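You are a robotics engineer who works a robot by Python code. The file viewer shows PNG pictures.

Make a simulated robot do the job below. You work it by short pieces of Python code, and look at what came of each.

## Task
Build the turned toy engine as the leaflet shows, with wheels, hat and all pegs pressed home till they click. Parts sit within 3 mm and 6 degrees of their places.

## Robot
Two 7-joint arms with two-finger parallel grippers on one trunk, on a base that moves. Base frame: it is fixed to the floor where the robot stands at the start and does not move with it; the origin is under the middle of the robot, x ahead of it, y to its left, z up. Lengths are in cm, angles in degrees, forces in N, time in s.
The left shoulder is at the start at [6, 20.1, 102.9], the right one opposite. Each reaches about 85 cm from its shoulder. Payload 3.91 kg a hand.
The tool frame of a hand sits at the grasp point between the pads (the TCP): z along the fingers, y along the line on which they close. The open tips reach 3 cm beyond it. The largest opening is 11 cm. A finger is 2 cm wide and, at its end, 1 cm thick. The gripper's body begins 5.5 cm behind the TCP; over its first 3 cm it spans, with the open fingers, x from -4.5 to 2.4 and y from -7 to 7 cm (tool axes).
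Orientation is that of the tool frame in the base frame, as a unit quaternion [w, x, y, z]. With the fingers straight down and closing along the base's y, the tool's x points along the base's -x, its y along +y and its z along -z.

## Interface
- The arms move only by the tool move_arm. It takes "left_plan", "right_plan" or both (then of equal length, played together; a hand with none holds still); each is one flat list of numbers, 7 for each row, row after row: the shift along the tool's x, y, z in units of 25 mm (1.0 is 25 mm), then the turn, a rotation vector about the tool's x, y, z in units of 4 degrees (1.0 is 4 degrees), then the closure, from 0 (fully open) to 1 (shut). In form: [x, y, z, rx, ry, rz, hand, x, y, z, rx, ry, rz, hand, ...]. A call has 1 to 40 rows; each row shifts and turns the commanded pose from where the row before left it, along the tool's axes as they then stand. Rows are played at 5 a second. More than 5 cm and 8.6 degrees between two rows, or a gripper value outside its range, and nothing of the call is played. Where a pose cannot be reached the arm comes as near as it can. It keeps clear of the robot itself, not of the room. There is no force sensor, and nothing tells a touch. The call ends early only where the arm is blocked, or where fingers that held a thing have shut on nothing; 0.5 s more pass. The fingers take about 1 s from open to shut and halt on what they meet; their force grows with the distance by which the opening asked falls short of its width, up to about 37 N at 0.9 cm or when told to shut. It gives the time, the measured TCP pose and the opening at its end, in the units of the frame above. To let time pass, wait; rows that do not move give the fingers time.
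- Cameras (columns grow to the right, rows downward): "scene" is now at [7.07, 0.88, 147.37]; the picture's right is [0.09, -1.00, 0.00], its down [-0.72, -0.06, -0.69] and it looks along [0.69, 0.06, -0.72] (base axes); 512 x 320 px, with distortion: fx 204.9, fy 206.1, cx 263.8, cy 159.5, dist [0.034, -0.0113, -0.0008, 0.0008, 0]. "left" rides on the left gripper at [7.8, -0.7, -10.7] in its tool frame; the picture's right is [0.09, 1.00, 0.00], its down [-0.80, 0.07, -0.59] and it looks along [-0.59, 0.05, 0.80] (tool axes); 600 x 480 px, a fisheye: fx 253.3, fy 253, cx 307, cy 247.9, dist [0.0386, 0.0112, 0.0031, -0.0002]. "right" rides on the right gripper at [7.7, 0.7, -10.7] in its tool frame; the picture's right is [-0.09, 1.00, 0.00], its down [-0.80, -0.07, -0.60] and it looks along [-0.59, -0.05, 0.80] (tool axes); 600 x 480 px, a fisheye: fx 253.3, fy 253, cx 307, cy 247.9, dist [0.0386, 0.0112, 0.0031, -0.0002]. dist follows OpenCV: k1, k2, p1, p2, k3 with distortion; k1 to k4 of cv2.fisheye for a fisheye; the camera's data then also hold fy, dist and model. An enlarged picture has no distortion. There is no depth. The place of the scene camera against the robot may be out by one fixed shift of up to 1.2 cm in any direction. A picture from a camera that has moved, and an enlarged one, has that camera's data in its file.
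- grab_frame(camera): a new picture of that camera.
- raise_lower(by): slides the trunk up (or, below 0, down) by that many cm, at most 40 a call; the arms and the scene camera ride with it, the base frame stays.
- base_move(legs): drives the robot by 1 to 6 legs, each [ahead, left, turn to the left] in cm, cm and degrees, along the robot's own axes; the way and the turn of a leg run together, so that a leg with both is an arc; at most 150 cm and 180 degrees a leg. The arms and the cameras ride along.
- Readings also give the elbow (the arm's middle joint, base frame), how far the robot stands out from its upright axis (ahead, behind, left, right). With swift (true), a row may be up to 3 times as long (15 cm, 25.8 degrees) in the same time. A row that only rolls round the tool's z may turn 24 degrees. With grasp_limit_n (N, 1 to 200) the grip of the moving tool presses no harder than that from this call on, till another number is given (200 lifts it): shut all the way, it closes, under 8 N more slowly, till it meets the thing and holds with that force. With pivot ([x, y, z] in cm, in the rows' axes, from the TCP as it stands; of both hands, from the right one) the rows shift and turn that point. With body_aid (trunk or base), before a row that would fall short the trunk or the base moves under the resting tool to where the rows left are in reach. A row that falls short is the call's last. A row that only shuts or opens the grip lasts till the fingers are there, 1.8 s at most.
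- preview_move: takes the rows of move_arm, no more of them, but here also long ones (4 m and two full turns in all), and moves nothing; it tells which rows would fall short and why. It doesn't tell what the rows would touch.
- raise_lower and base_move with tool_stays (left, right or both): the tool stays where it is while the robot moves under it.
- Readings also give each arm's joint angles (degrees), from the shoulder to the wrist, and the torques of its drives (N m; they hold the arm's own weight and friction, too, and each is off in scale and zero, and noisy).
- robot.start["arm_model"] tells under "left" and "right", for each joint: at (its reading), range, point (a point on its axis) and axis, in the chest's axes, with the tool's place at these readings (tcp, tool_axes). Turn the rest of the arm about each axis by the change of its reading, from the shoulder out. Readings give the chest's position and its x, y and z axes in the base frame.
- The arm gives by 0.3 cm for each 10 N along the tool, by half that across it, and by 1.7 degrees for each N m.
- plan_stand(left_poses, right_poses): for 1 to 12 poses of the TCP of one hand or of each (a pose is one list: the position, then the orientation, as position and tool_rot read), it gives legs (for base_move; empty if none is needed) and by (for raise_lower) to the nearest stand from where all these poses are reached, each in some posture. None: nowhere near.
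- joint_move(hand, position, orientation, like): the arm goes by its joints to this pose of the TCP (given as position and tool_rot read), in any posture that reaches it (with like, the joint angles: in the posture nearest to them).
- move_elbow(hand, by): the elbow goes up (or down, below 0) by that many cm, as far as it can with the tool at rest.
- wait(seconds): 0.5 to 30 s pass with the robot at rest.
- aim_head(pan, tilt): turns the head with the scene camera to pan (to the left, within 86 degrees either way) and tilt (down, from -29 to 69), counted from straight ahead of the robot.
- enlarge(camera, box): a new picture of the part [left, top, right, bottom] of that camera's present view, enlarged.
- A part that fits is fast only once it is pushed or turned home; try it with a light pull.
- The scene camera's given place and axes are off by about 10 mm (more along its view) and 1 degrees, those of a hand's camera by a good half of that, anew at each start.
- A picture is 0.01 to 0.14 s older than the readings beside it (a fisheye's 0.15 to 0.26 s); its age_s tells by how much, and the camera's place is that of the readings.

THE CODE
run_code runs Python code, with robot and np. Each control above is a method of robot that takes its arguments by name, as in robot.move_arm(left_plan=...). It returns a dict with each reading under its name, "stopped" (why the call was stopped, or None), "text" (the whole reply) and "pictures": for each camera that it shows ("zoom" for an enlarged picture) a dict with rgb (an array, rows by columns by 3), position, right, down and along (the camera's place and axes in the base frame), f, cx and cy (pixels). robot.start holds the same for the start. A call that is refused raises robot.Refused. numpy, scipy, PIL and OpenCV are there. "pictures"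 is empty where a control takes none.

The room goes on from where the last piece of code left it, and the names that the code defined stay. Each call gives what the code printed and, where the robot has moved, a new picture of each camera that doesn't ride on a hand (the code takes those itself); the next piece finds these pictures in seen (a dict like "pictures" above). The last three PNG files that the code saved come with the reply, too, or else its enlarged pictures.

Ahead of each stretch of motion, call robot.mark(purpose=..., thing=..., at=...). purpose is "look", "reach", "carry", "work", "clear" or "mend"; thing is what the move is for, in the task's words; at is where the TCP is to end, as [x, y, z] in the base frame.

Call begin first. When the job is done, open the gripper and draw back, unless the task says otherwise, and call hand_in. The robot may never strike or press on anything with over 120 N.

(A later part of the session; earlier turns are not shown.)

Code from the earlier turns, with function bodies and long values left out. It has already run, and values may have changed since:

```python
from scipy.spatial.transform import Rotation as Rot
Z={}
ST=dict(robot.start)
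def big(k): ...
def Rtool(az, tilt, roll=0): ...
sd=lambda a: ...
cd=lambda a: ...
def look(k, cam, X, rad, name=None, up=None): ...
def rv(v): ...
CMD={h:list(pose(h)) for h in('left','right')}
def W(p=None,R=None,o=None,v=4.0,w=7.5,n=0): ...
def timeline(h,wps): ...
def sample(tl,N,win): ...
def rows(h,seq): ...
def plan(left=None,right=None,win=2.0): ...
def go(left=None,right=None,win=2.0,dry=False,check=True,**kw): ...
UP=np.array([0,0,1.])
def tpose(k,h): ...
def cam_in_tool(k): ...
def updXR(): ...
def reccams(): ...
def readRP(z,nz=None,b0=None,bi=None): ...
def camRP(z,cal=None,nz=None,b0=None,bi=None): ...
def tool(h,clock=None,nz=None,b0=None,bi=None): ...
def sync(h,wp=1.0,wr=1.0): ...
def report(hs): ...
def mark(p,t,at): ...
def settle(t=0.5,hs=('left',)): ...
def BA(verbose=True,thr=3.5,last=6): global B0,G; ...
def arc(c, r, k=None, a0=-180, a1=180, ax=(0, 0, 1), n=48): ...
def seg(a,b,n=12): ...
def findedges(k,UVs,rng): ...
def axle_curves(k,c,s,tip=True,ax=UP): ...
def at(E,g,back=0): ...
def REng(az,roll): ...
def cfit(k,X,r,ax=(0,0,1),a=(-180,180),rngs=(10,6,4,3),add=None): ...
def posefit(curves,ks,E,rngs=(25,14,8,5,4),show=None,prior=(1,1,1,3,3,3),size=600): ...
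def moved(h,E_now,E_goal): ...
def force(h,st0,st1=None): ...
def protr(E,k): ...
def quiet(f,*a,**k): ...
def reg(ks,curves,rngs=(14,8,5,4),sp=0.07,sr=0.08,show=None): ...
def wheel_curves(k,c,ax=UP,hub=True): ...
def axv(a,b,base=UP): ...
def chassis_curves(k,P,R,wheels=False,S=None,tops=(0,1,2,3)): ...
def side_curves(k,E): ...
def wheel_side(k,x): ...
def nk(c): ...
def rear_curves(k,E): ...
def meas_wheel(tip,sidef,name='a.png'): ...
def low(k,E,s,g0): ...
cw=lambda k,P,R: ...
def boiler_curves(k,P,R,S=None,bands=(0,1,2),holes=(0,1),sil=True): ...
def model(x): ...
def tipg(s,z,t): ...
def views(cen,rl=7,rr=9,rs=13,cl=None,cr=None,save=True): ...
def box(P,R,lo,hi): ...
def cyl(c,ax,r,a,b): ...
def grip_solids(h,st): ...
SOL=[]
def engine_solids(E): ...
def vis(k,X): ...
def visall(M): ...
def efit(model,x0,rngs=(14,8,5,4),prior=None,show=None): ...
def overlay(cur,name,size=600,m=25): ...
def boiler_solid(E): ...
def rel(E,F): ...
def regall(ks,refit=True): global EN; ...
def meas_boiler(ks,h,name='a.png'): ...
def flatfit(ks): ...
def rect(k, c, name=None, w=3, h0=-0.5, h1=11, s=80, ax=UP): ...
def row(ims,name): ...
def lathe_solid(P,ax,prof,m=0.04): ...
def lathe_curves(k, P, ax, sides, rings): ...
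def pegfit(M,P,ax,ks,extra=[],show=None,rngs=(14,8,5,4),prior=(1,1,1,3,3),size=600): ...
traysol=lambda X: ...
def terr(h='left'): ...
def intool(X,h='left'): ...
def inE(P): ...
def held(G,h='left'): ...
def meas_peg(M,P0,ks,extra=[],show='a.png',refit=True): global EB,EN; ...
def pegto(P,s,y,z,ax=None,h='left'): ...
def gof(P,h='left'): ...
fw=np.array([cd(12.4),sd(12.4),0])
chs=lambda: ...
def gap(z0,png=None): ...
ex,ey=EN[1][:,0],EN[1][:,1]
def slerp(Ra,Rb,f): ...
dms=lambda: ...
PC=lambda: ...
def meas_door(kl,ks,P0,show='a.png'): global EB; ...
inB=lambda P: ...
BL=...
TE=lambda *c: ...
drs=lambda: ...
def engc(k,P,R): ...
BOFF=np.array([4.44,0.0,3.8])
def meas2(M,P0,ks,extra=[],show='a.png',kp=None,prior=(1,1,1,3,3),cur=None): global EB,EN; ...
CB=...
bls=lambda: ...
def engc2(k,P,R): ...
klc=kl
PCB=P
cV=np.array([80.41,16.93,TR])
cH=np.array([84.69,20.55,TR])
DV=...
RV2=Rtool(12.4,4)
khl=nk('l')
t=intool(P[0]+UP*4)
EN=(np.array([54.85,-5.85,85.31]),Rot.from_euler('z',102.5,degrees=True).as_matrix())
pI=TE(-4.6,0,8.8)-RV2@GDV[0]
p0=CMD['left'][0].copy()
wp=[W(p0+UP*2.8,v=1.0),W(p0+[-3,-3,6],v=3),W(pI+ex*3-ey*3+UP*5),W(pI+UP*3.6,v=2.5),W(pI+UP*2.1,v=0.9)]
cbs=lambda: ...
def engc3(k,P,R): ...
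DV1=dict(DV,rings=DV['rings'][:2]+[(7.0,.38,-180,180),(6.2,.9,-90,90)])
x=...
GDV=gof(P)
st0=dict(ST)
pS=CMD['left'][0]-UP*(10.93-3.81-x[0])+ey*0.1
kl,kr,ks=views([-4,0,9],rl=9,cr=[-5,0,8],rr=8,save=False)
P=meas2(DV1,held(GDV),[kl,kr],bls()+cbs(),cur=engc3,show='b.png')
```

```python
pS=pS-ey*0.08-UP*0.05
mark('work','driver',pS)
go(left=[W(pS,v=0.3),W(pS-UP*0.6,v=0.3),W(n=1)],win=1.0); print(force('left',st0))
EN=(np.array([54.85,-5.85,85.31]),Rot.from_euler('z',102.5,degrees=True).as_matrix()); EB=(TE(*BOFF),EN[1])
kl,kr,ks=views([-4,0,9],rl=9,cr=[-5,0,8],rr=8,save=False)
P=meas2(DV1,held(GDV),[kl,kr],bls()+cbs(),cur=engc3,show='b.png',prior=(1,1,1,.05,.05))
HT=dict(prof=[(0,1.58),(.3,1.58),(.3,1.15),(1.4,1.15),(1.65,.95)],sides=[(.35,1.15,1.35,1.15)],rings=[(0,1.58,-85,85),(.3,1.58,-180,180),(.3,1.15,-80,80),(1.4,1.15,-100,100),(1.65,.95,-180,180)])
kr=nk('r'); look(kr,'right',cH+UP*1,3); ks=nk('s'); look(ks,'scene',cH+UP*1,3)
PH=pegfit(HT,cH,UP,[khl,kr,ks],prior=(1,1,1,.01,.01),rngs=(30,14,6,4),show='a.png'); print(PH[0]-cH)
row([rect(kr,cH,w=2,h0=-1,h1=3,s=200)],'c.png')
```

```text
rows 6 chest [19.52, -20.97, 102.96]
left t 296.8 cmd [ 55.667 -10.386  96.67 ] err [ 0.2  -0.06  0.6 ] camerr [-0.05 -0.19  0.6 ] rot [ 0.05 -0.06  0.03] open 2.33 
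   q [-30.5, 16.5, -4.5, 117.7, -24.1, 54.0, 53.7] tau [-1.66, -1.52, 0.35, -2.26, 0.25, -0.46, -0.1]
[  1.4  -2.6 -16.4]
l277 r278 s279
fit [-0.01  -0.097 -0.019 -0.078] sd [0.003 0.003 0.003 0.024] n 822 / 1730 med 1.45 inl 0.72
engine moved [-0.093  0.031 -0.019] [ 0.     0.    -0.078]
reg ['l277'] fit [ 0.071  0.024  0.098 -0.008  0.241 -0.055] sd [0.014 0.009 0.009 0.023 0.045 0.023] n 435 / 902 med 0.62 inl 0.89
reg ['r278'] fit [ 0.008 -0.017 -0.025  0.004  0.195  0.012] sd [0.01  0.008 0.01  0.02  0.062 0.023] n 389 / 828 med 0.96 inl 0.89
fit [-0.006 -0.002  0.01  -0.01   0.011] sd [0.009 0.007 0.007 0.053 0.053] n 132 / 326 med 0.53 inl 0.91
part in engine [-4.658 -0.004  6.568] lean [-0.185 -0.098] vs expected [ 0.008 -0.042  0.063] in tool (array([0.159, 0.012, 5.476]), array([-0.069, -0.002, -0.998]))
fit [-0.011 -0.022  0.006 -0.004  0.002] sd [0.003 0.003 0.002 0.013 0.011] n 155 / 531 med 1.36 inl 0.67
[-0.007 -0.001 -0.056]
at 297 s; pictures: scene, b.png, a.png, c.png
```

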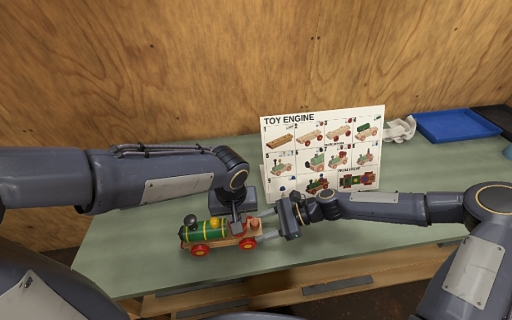

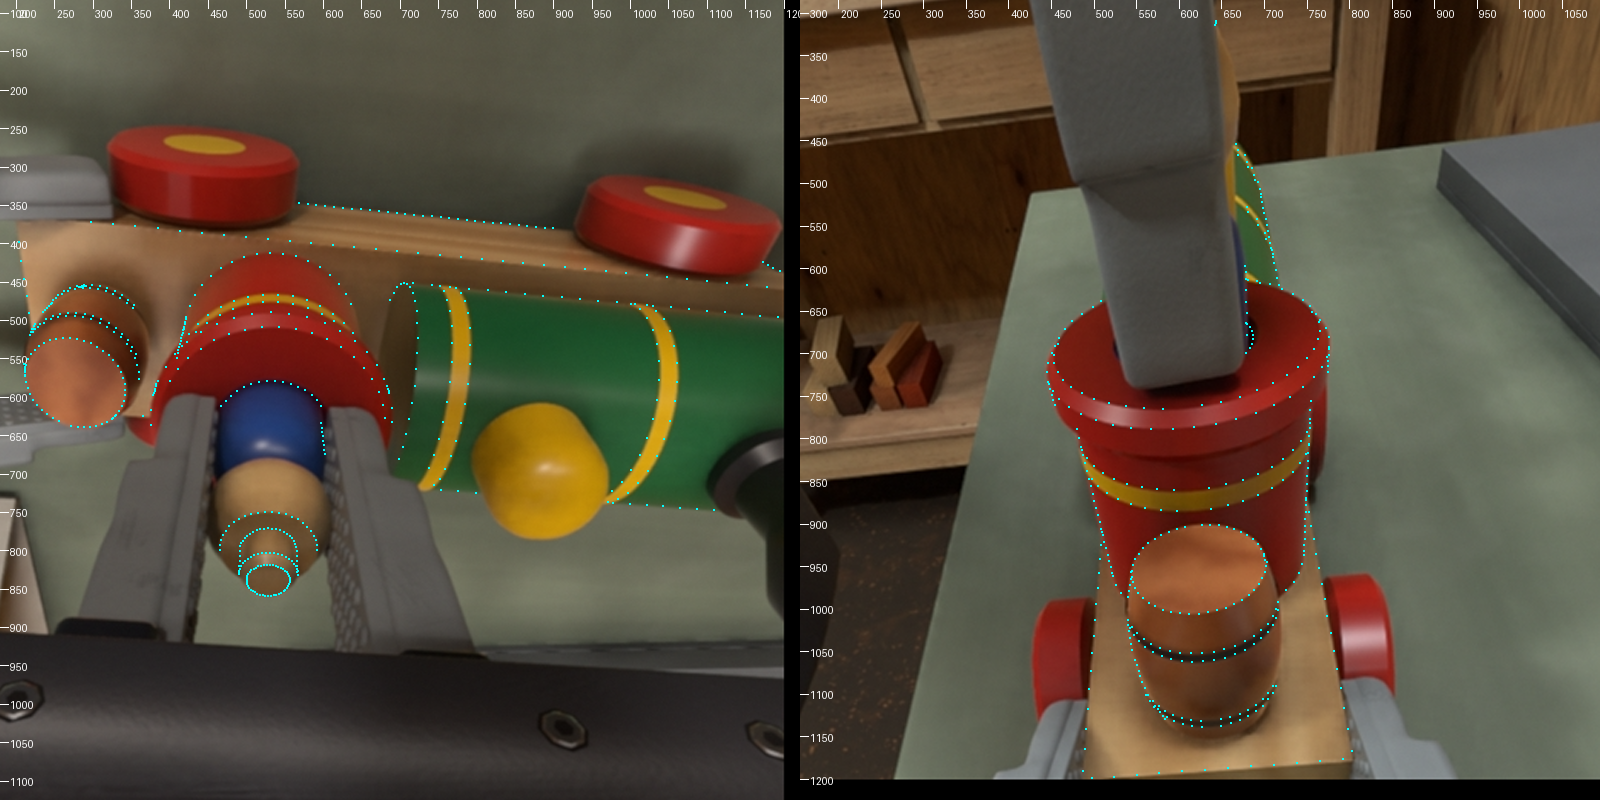

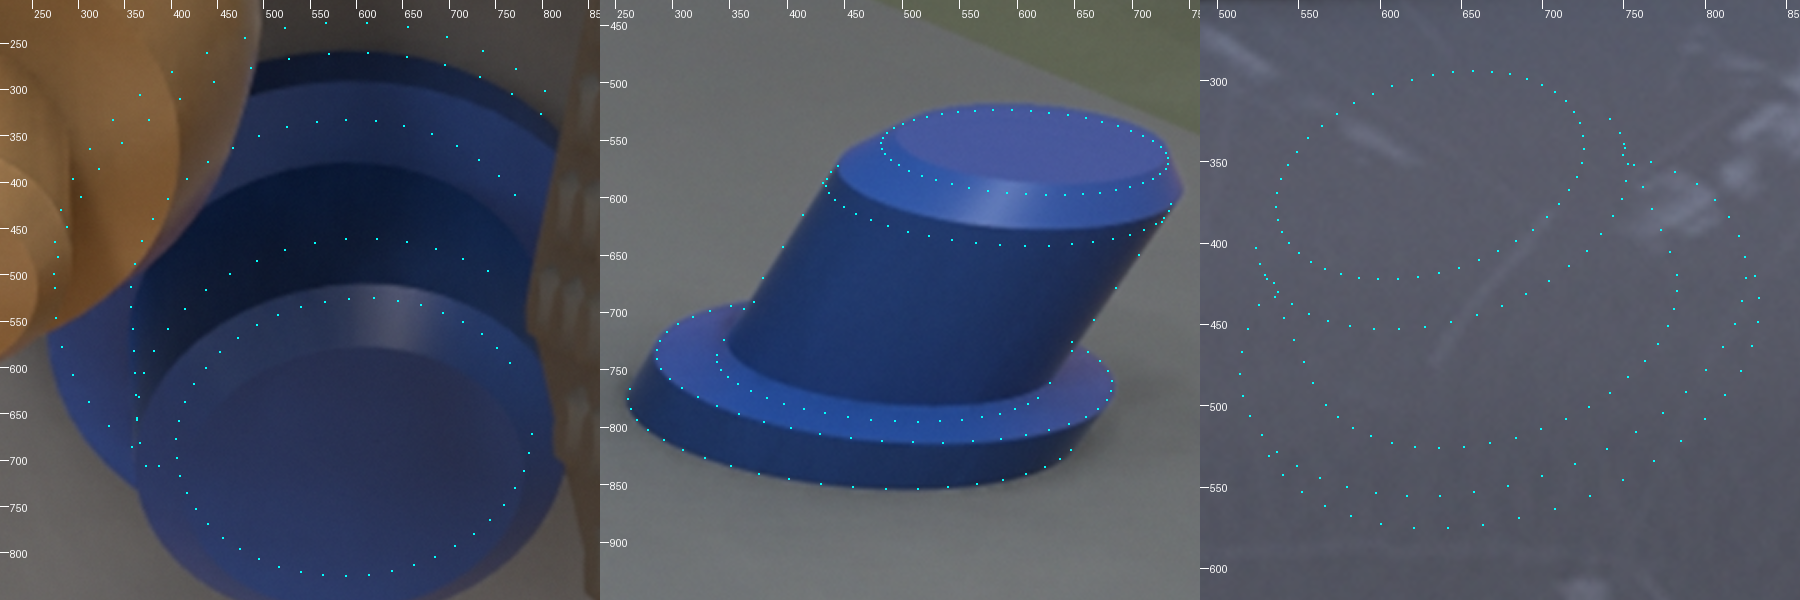

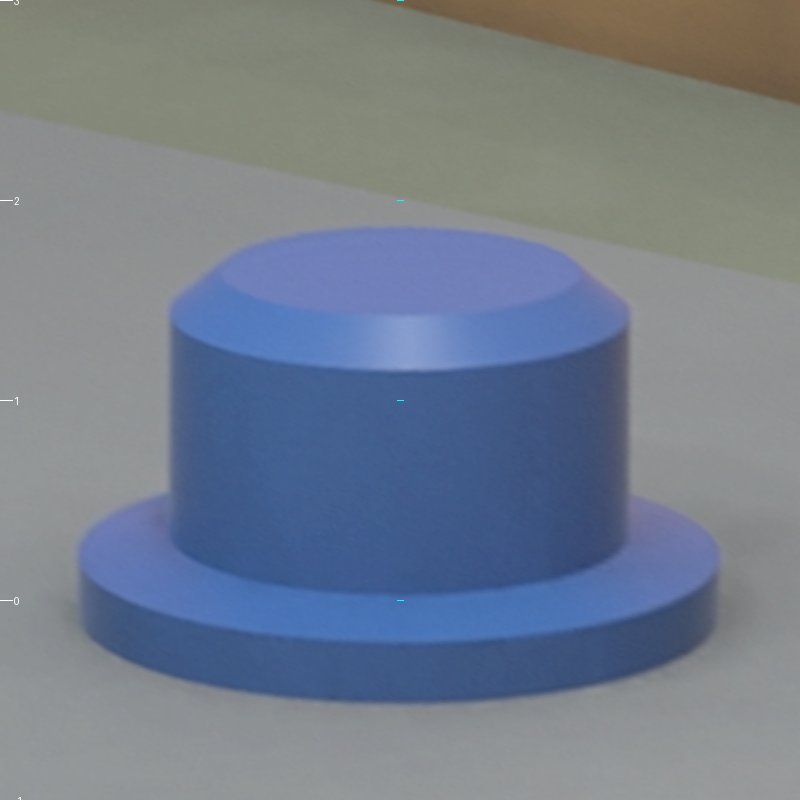

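```python
HT=dict(prof=[(0,1.6),(.3,1.6),(.4,1.15),(1.53,1.15),(1.75,.92)],sides=[(.45,1.15,1.48,1.15)],rings=[(0,1.6,-85,85),(.3,1.6,-180,180),(.4,1.15,-80,80),(1.53,1.15,-100,100),(1.75,.92,-180,180)])
RH2=Rtool(12.4,8); cH2=cH+[0.1,0.05,0]; gH=cH2+UP*1.1-RH2[:,2]*2.55
mark('clear','driver',pS+UP*5.4)
go(left=[W(pS,v=0.4),W(o=3.7,n=1),W(n=2),W(pS+UP*5.4,v=1.8)],win=1.0)
mark('reach','hat',gH)
go(left=[W(pS+UP*6.2+[3,3,0],v=3),W(gH+[-2,-2,5],RH2,o=3.8),W(gH+UP*2.4,v=2),W(gH+UP*0.6,v=0.9)]); settle()
kl=nk('l'); look(kl,'left',cH+UP*1,4); kr=nk('r'); look(kr,'right',cH+UP*1,4)
P=pegfit(HT,cH2,UP,[kl,kr],prior=(1,1,1,.01,.01),rngs=(30,14,6,4),show='a.png',size=800); print(P[0]-cH,intool(P[0]))
P=pegfit(HT,*P,[kl],prior=(1,1,1,.01,.01)); print(P[0]-cH,intool(P[0]),intool(P[0]+UP*1.7)); big(kl).save('b.png'); PH=P
kr=nk('r'); look(kr,'right',TE(-5,0,8.5),8,'c.png'); ks=nk('s'); look(ks,'scene',TE(0,0,5),13)
PV=meas2(DV1,(TE(-4.6,0,6.6),UP),[kr,ks],bls()+cbs(),cur=engc3,show=None)
```

```text
rows 9 chest [19.58, -21.22, 102.82]
left t 299.5 cmd [ 55.667 -10.386 102.67 ] err [-0.04 -0.09 -0.2 ] camerr [-0.13 -0.17 -0.06] rot [-0.07  0.06 -0.11] open 3.65 
   q [-32.1, 11.6, -2.9, 112.2, -21.7, 64.7, 51.9] tau [-2.53, -5.0, 0.76, -5.8, -0.11, -0.1, -0.02]
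rows 17 chest [19.68, -21.03, 102.85]
left t 303.9 cmd [84.443 20.524 89.995] err [ 0.24 -0.1  -0.29] camerr [ 0.2  -0.15 -0.17] rot [-0.17 -0.05  0.31] open 3.65 
   q [13.7, 55.1, -9.2, 44.8, -11.1, 66.1, -3.3] tau [-6.96, -18.12, 0.26, -6.17, -0.1, -0.18, 0.01]
left t 304.4 cmd [84.443 20.524 89.995] err [ 0.24 -0.11 -0.29] camerr [ 0.2  -0.16 -0.17] rot [-0.17 -0.04  0.31] open 3.65 
   q [13.7, 55.1, -9.2, 44.8, -11.1, 66.1, -3.3] tau [-6.61, -17.76, 0.3, -6.43, -0.05, -0.14, -0.01]
fit [-0.    -0.     0.     0.001  0.002] sd [0.003 0.002 0.003 0.01  0.011] n 266 / 354 med 1.56 inl 0.66
[ 0.083 -0.049  0.032] [0.401 0.119 4.009]
fit [-0.     0.     0.001 -0.     0.001] sd [0.008 0.003 0.013 0.01  0.01 ] n 162 / 177 med 0.98 inl 0.78
[ 0.056 -0.061  0.093] [0.422 0.113 3.944] [0.186 0.108 2.26 ]
fit [-0.046  0.093  0.029 -0.198] sd [0.003 0.003 0.003 0.025] n 968 / 1730 med 0.96 inl 0.81
engine moved [0.1   0.025 0.029] [ 0.     0.    -0.198]
reg ['r284'] fit [ 0.028 -0.025 -0.098  0.341  0.417 -0.169] sd [0.011 0.009 0.018 0.058 0.062 0.026] n 396 / 828 med 0.97 inl 0.89
reg ['s285'] fit [ 0.381  0.004  0.23   0.037  0.447 -0.117] sd [0.072 0.018 0.037 0.022 0.07  0.032] n 572 / 902 med 0.51 inl 0.86
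fit [-0.022 -0.005  0.001  0.064 -0.187] sd [0.018 0.013 0.002 0.127 0.15 ] n 268 / 326 med 0.65 inl 0.84
part in engine [-4.63   0.058  6.59 ] lean [-0.593 -0.38 ] vs expected [0.071 0.099 0.02 ] in tool (array([ 34.356, -23.644,  -6.865]), array([-0.146, -0.013, -0.989]))
at 304 s; pictures: scene, a.png, b.png, c.png
```

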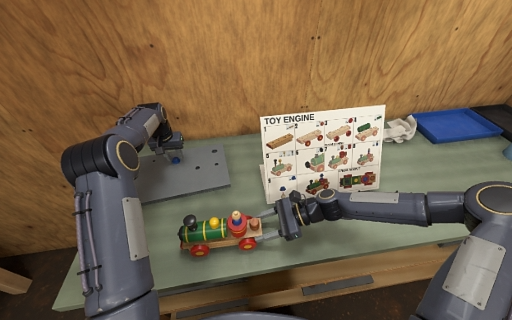

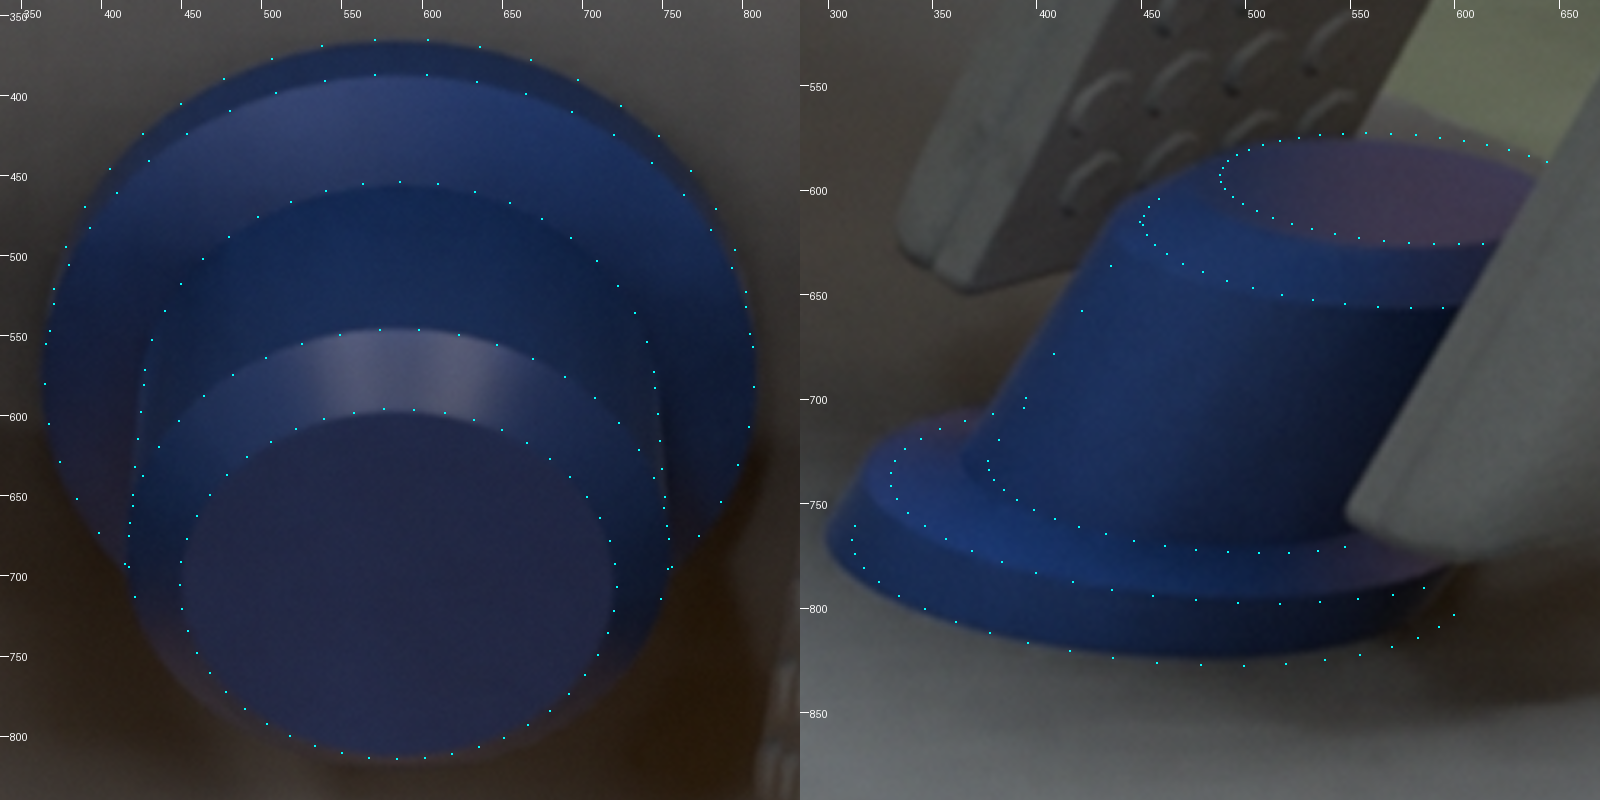

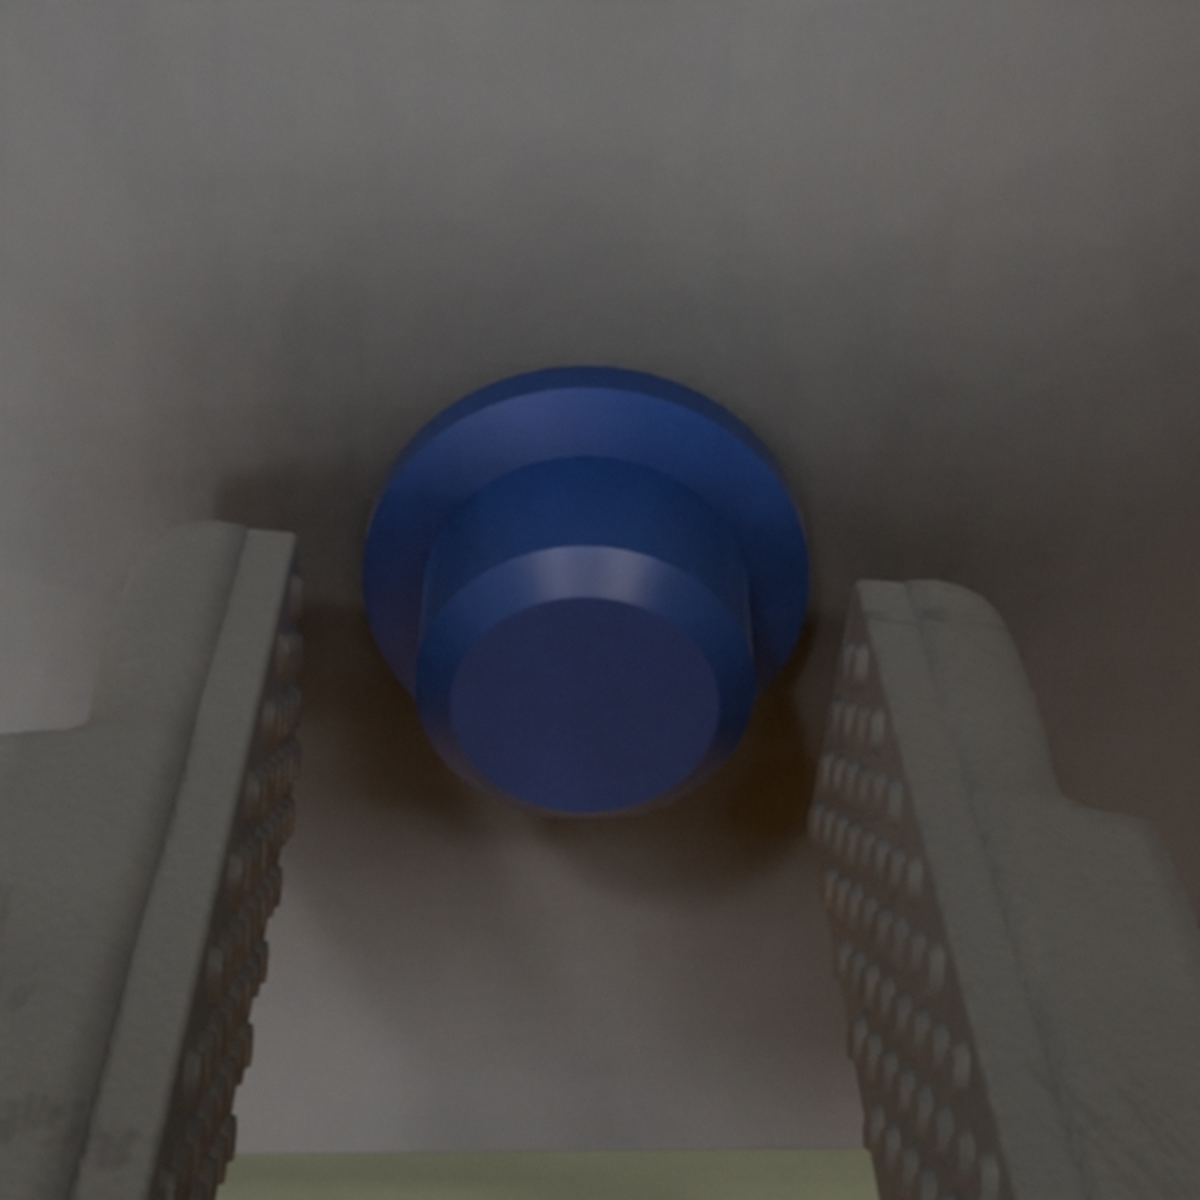

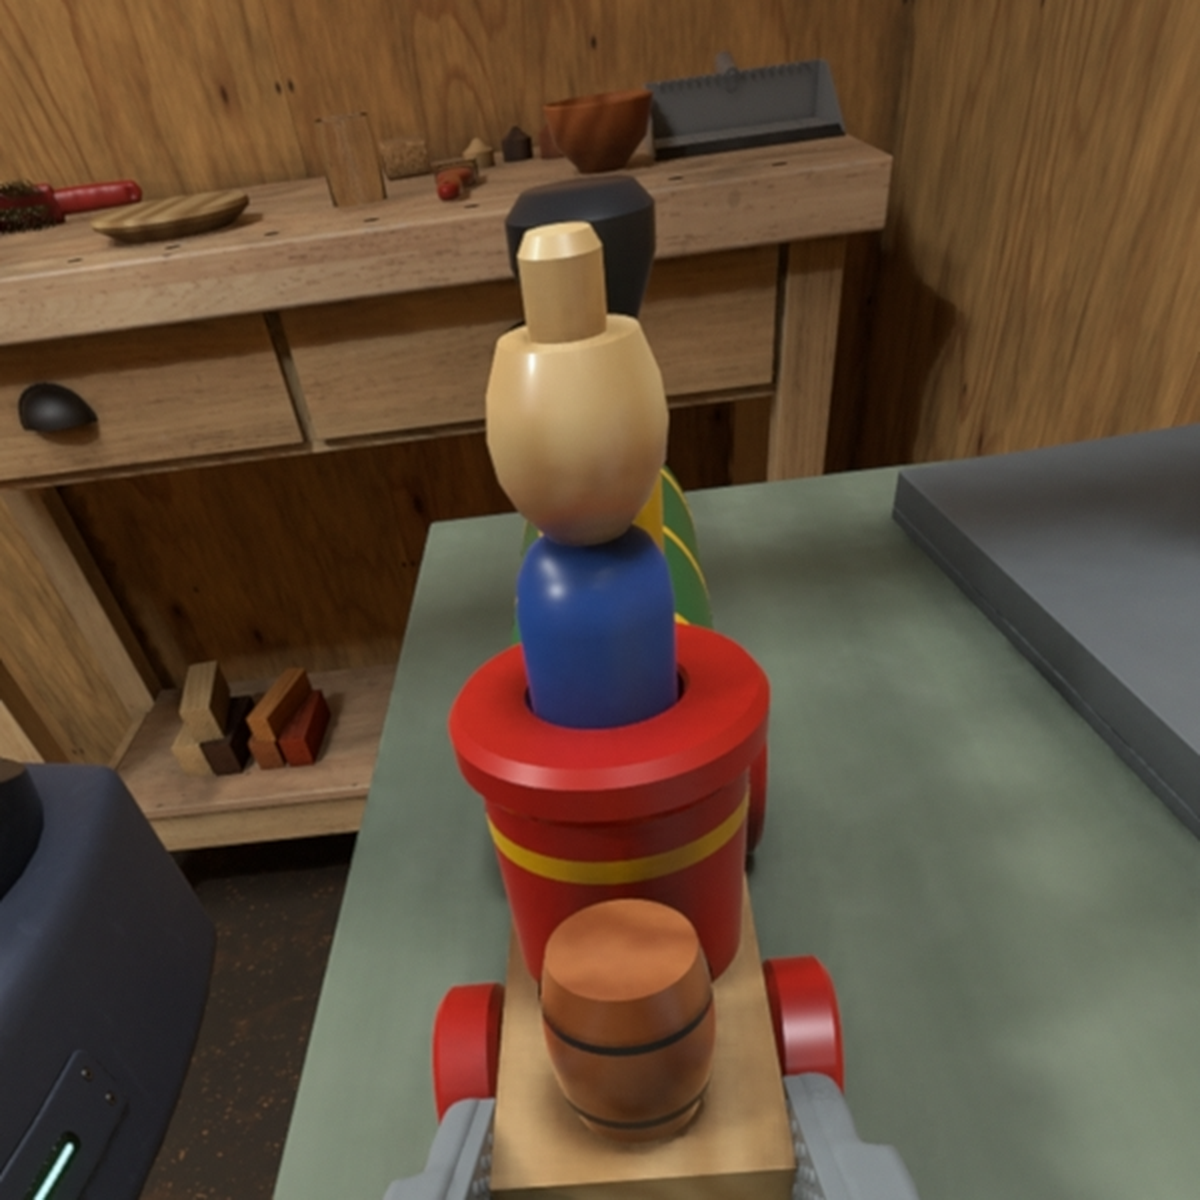

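```python
Pb=pegfit(BL,TE(-9.4,0,3.8),UP,[kr,ks],engine_solids(EN)+cbs(),rngs=(24,12,6,4)); print('barrel',inE(Pb))
go(left=[W(CMD['left'][0]-UP*0.33+RH2[:,1]*0.11-fw*0.2,o=3.2,v=0.25)],win=1.0)
go(left=[W(o=0)],win=0.9)
kl=nk('l'); look(kl,'left',cH+UP*1,4); P=pegfit(HT,*PH,[kl],prior=(1,1,1,.1,.1),rngs=(30,14,6,4)); GHT=gof(P); print(GHT)
hd=PV[0]+PV[1]*6.2; pI=hd-RH2@GHT[0]; p0=CMD['left'][0].copy()
wp=[W(p0+UP*2.5,v=1.2),W(p0+[-3,-3,6],v=3),W(pI+ex*2.5-ey*3+UP*3.2),W(pI+UP*2.6,v=2.5),W(pI+UP*1.35,v=0.7)]
s=go(left=wp,dry=True)
mark('carry','hat',pI)
go(left=wp); settle()
kl,kr,ks=views([-4,0,11],rl=8,cr=[-5,0,10],rr=7)
```

```text
fit [-0.006  0.006 -0.006  0.015 -0.067] sd [0.009 0.008 0.006 0.16  0.167] n 336 / 336 med 0.84 inl 0.81
barrel (array([-9.368, -0.015,  3.803]), array([-0.009,  0.004,  1.   ]))
rows 3 chest [19.68, -21.03, 102.85]
left t 305.4 cmd [84.224 20.588 89.665] err [ 0.06 -0.01 -0.04] camerr [-0.06  0.07  0.08] rot [-0.27  0.02  0.24] open 3.26 
   q [13.9, 54.6, -9.2, 45.9, -11.2, 65.6, -3.4] tau [-6.61, -18.18, 0.37, -6.49, -0.04, -0.1, -0.06]
rows 1 chest [19.68, -21.03, 102.85]
left t 306.2 cmd [84.224 20.588 89.665] err [-0.06  0.07 -0.12] camerr [-0.03 -0.04  0.02] rot [-0.4   0.07  0.22] open 2.16 
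   q [13.9, 54.5, -9.2, 46.1, -11.2, 65.6, -3.4] tau [-6.81, -17.71, 0.32, -6.47, -0.05, -0.13, -0.05]
fit [ 0.     0.    -0.001 -0.013 -0.017] sd [0.006 0.003 0.009 0.087 0.084] n 118 / 177 med 0.47 inl 0.88
(array([-0.023,  0.026,  4.031]), array([-0.149, -0.012, -0.989]))
rows 19 every row is in reach
rows 19 chest [19.65, -21.12, 102.73]
left t 310.3 cmd [ 55.208 -10.596 103.449] err [-0.06 -0.02 -0.03] camerr [-0.14 -0.05 -0.04] rot [-0.27  0.13  0.2 ] open 2.15 
   q [-34.1, 9.2, -2.2, 114.2, -24.7, 63.8, 55.9] tau [-2.46, -5.1, 0.77, -5.67, -0.17, -0.13, -0.08]
left t 310.8 cmd [ 55.208 -10.596 103.449] err [-0.02 -0.15 -0.12] camerr [-0.08 -0.11 -0.01] rot [-0.28  0.21  0.24] open 2.15 
   q [-34.1, 9.2, -2.2, 114.3, -24.7, 63.6, 55.9] tau [-2.45, -4.78, 0.91, -5.64, -0.16, -0.06, -0.05]
l287 r288 s289
at 311 s; pictures: scene, a.png, b.png, c.png
```

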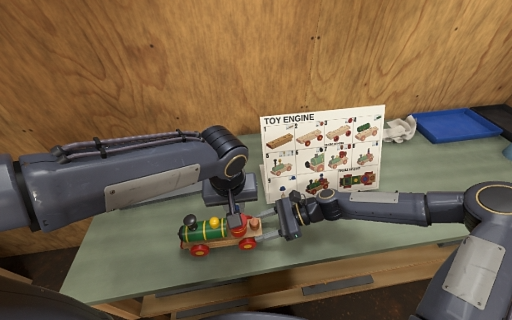

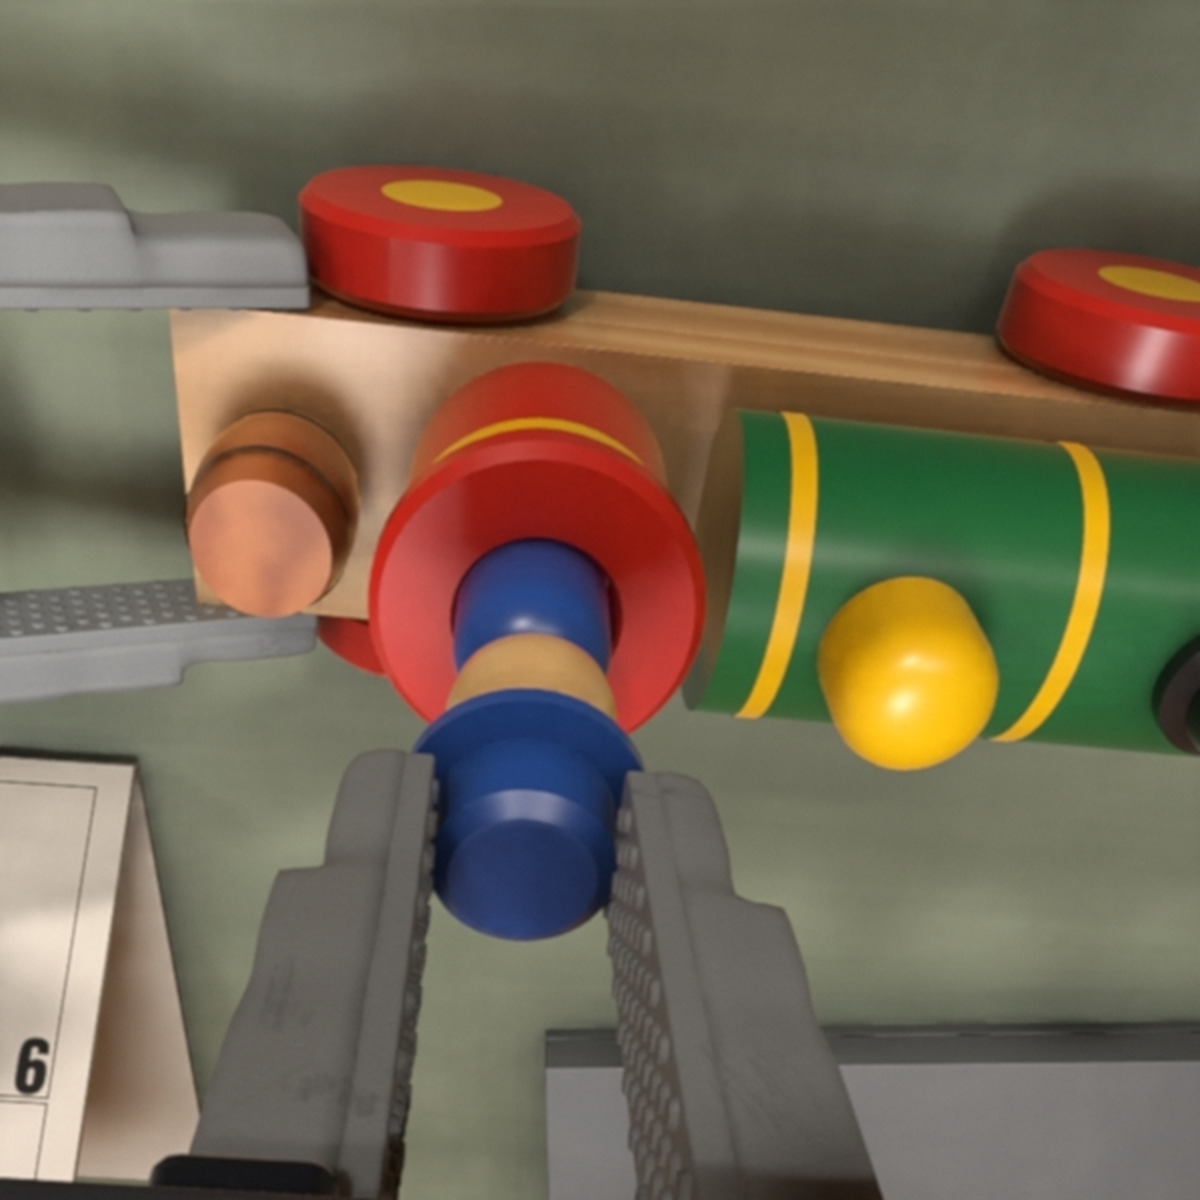

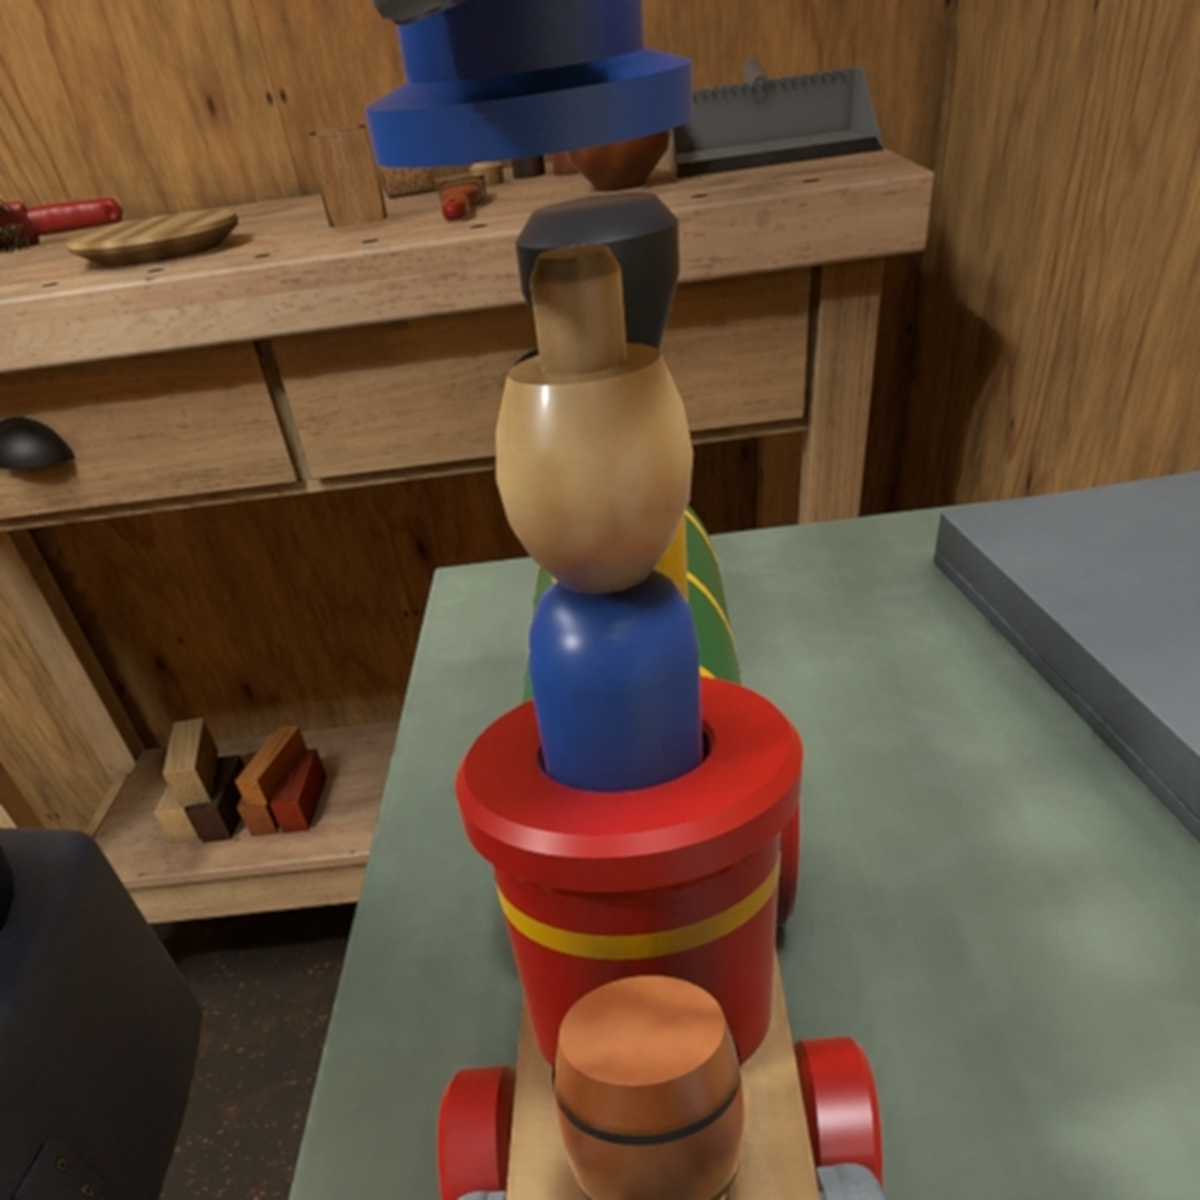

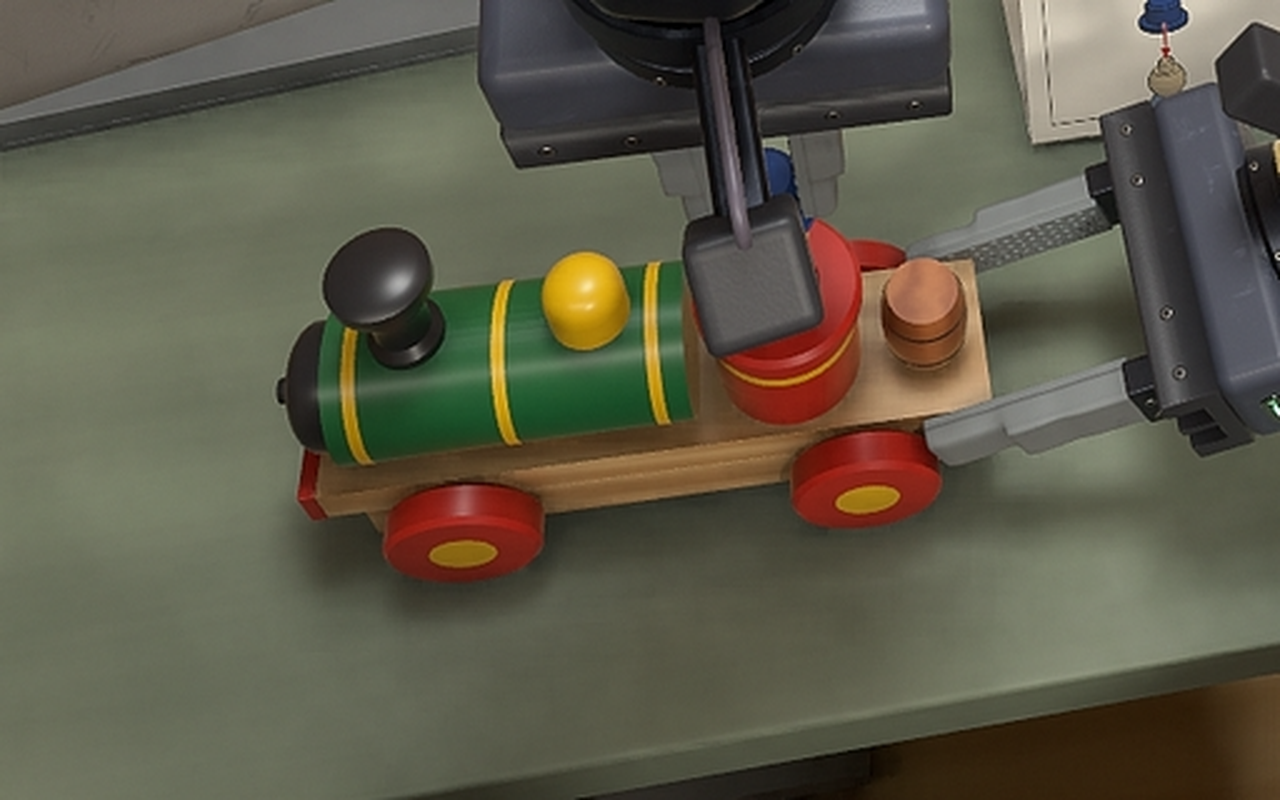

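```python
def meas_hat(P0,show='a.png'):
    global PV
    kl,kr,ks=views([-4,0,11],rl=8,cr=[-5,0,11],rr=7,save=False)
    dvs=[lathe_solid(*PV,DV['prof'],-0.05)]
    P=meas2(HT,P0,[kl,kr],bls()+cbs()+dvs,cur=engc3,show=None)
    PV=pegfit(DV1,*PV,[kl,kr],engine_solids(EN)+cbs()+[lathe_solid(*P,HT['prof'],-0.05)],rngs=(24,12,6,4),prior=(1,1,1,.3,.3))
    print('driver',inE(PV),'hat - head',(P[0]-PV[0]-PV[1]*6.2)@EN[1],'lean',np.degrees((P[1]-PV[1])@EN[1])[:2])
    overlay(sum([lathe_curves(k,*PV,DV1['sides'],DV1['rings'])+lathe_curves(k,*P,HT['sides'],HT['rings']) for k in(kl,kr)],[]),show,800)
    row([rect(k,PV[0],w=2.2,h0=1,h1=10,s=100) for k in(kl,kr)],'b.png')
    return P
P=meas_hat(held((np.array([0.2,0,3.8]),np.array([-sd(8),0,-cd(8)]))))
```

```text
l290 r291 s292
fit [ 0.028 -0.048  0.014 -0.093] sd [0.003 0.003 0.003 0.026] n 832 / 1730 med 1.54 inl 0.62
engine moved [-0.053 -0.017  0.014] [ 0.     0.    -0.093]
reg ['l290'] fit [-0.001  0.015  0.075 -0.004  0.206 -0.257] sd [0.012 0.009 0.009 0.02  0.03  0.022] n 461 / 902 med 0.89 inl 0.87
reg ['r291'] fit [ 0.039 -0.04  -0.075  0.328  0.399 -0.19 ] sd [0.011 0.009 0.018 0.055 0.061 0.024] n 372 / 828 med 0.75 inl 0.89
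fit [ 0.001 -0.002 -0.002  0.135  0.019] sd [0.003 0.004 0.002 0.125 0.076] n 190 / 354 med 0.91 inl 0.83
part in engine [-4.763  0.264 14.324] lean [-1.216 -0.247] vs expected [ 0.013 -0.13   0.008] in tool (array([0.033, 0.031, 3.856]), array([-0.135, -0.025, -0.991]))
fit [-0.019  0.084 -0.005 -0.251 -0.077] sd [0.014 0.012 0.003 0.175 0.123] n 155 / 326 med 0.49 inl 0.85
driver (array([-4.739,  0.038,  6.586]), array([ 0.006, -0.002,  1.   ])) hat - head [-0.064  0.235  1.538] lean [-1.588 -0.161]
at 311 s; pictures: a.png, b.png
```

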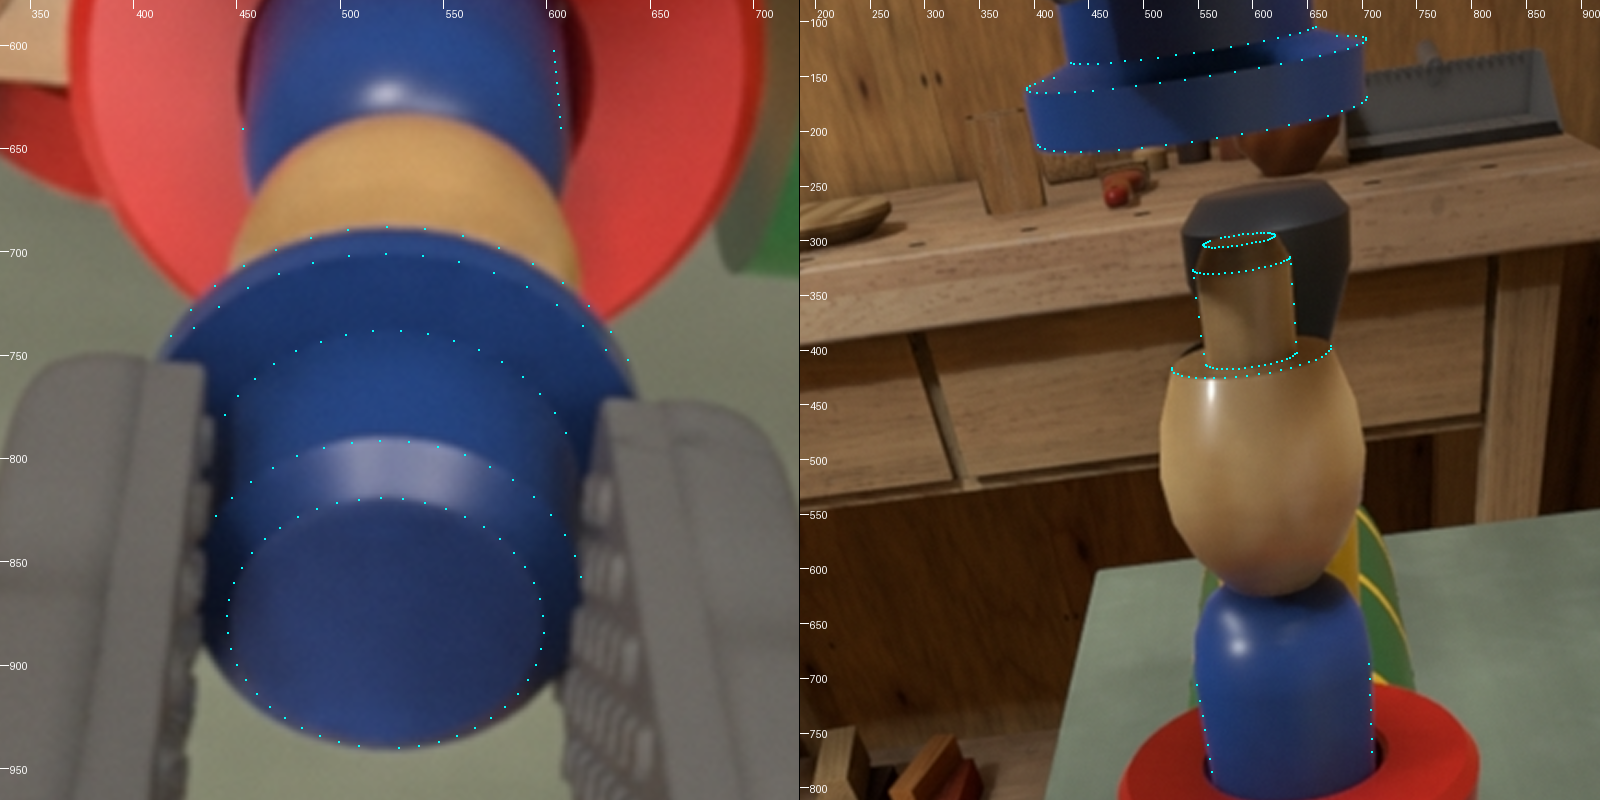

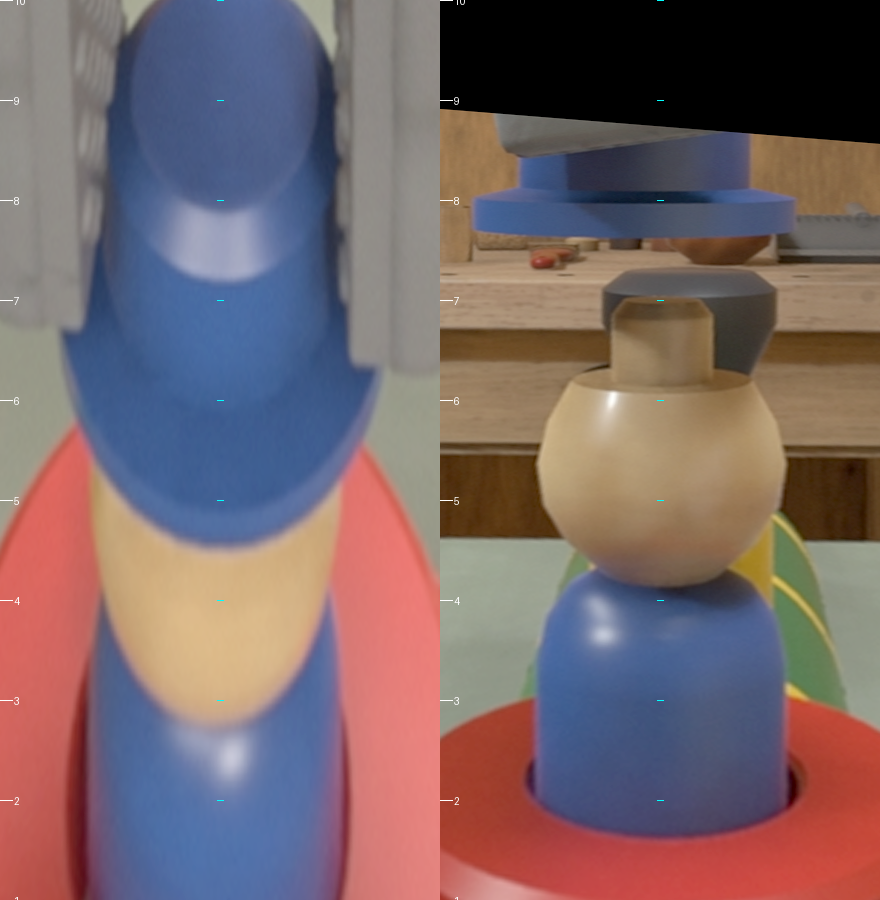

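```python
GHT=gof(P); pS=CMD['left'][0]-UP*1.54-ey*0.26+ex*0.06
go(left=[W(pS+UP*1.0,v=0.25)],win=1.0); settle()
P=meas_hat(held(GHT))
```

```text
rows 4 chest [19.65, -21.12, 102.73]
left t 312.0 cmd [ 55.449 -10.481 102.909] err [-0.06 -0.07 -0.04] camerr [-0.08 -0.05 -0.  ] rot [-0.31  0.16  0.23] open 2.15 
   q [-33.7, 9.8, -2.6, 114.4, -24.9, 62.7, 55.5] tau [-2.75, -5.22, 0.87, -5.85, -0.15, -0.1, 0.02]
left t 312.5 cmd [ 55.449 -10.481 102.909] err [-0.08 -0.08 -0.04] camerr [-0.09 -0.06 -0.  ] rot [-0.31  0.17  0.22] open 2.15 
   q [-33.7, 9.8, -2.5, 114.4, -24.9, 62.7, 55.6] tau [-2.39, -4.91, 1.15, -6.12, -0.13, -0.1, -0.04]
l293 r294 s295
fit [-0.041  0.028 -0.043  0.148] sd [0.003 0.002 0.003 0.026] n 807 / 1730 med 0.99 inl 0.86
engine moved [ 0.036  0.034 -0.043] [0.    0.    0.148]
reg ['l293'] fit [ 0.046  0.002  0.099 -0.003  0.203 -0.107] sd [0.016 0.008 0.01  0.018 0.039 0.025] n 462 / 902 med 0.97 inl 0.87
reg ['r294'] fit [ 0.052  0.001 -0.109  0.286  0.423 -0.016] sd [0.011 0.008 0.018 0.055 0.061 0.026] n 345 / 828 med 0.56 inl 0.91
fit [-0.001  0.001  0.001 -0.064 -0.038] sd [0.003 0.004 0.002 0.106 0.066] n 192 / 354 med 0.54 inl 0.83
part in engine [-4.69  -0.053 13.862] lean [-1.188 -0.27 ] vs expected [-0.019  0.006  0.071] in tool (array([0.039, 0.028, 3.85 ]), array([-0.136, -0.025, -0.99 ]))
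fit [-0.066  0.137  0.009 -1.16  -0.67 ] sd [0.015 0.013 0.003 0.173 0.134] n 152 / 326 med 0.49 inl 0.85
driver (array([-4.658,  0.07 ,  6.585]), array([ 0.002, -0.006,  1.   ])) hat - head [-0.043 -0.085  1.077] lean [-1.291  0.091]
at 312 s; pictures: scene, a.png, b.png
```

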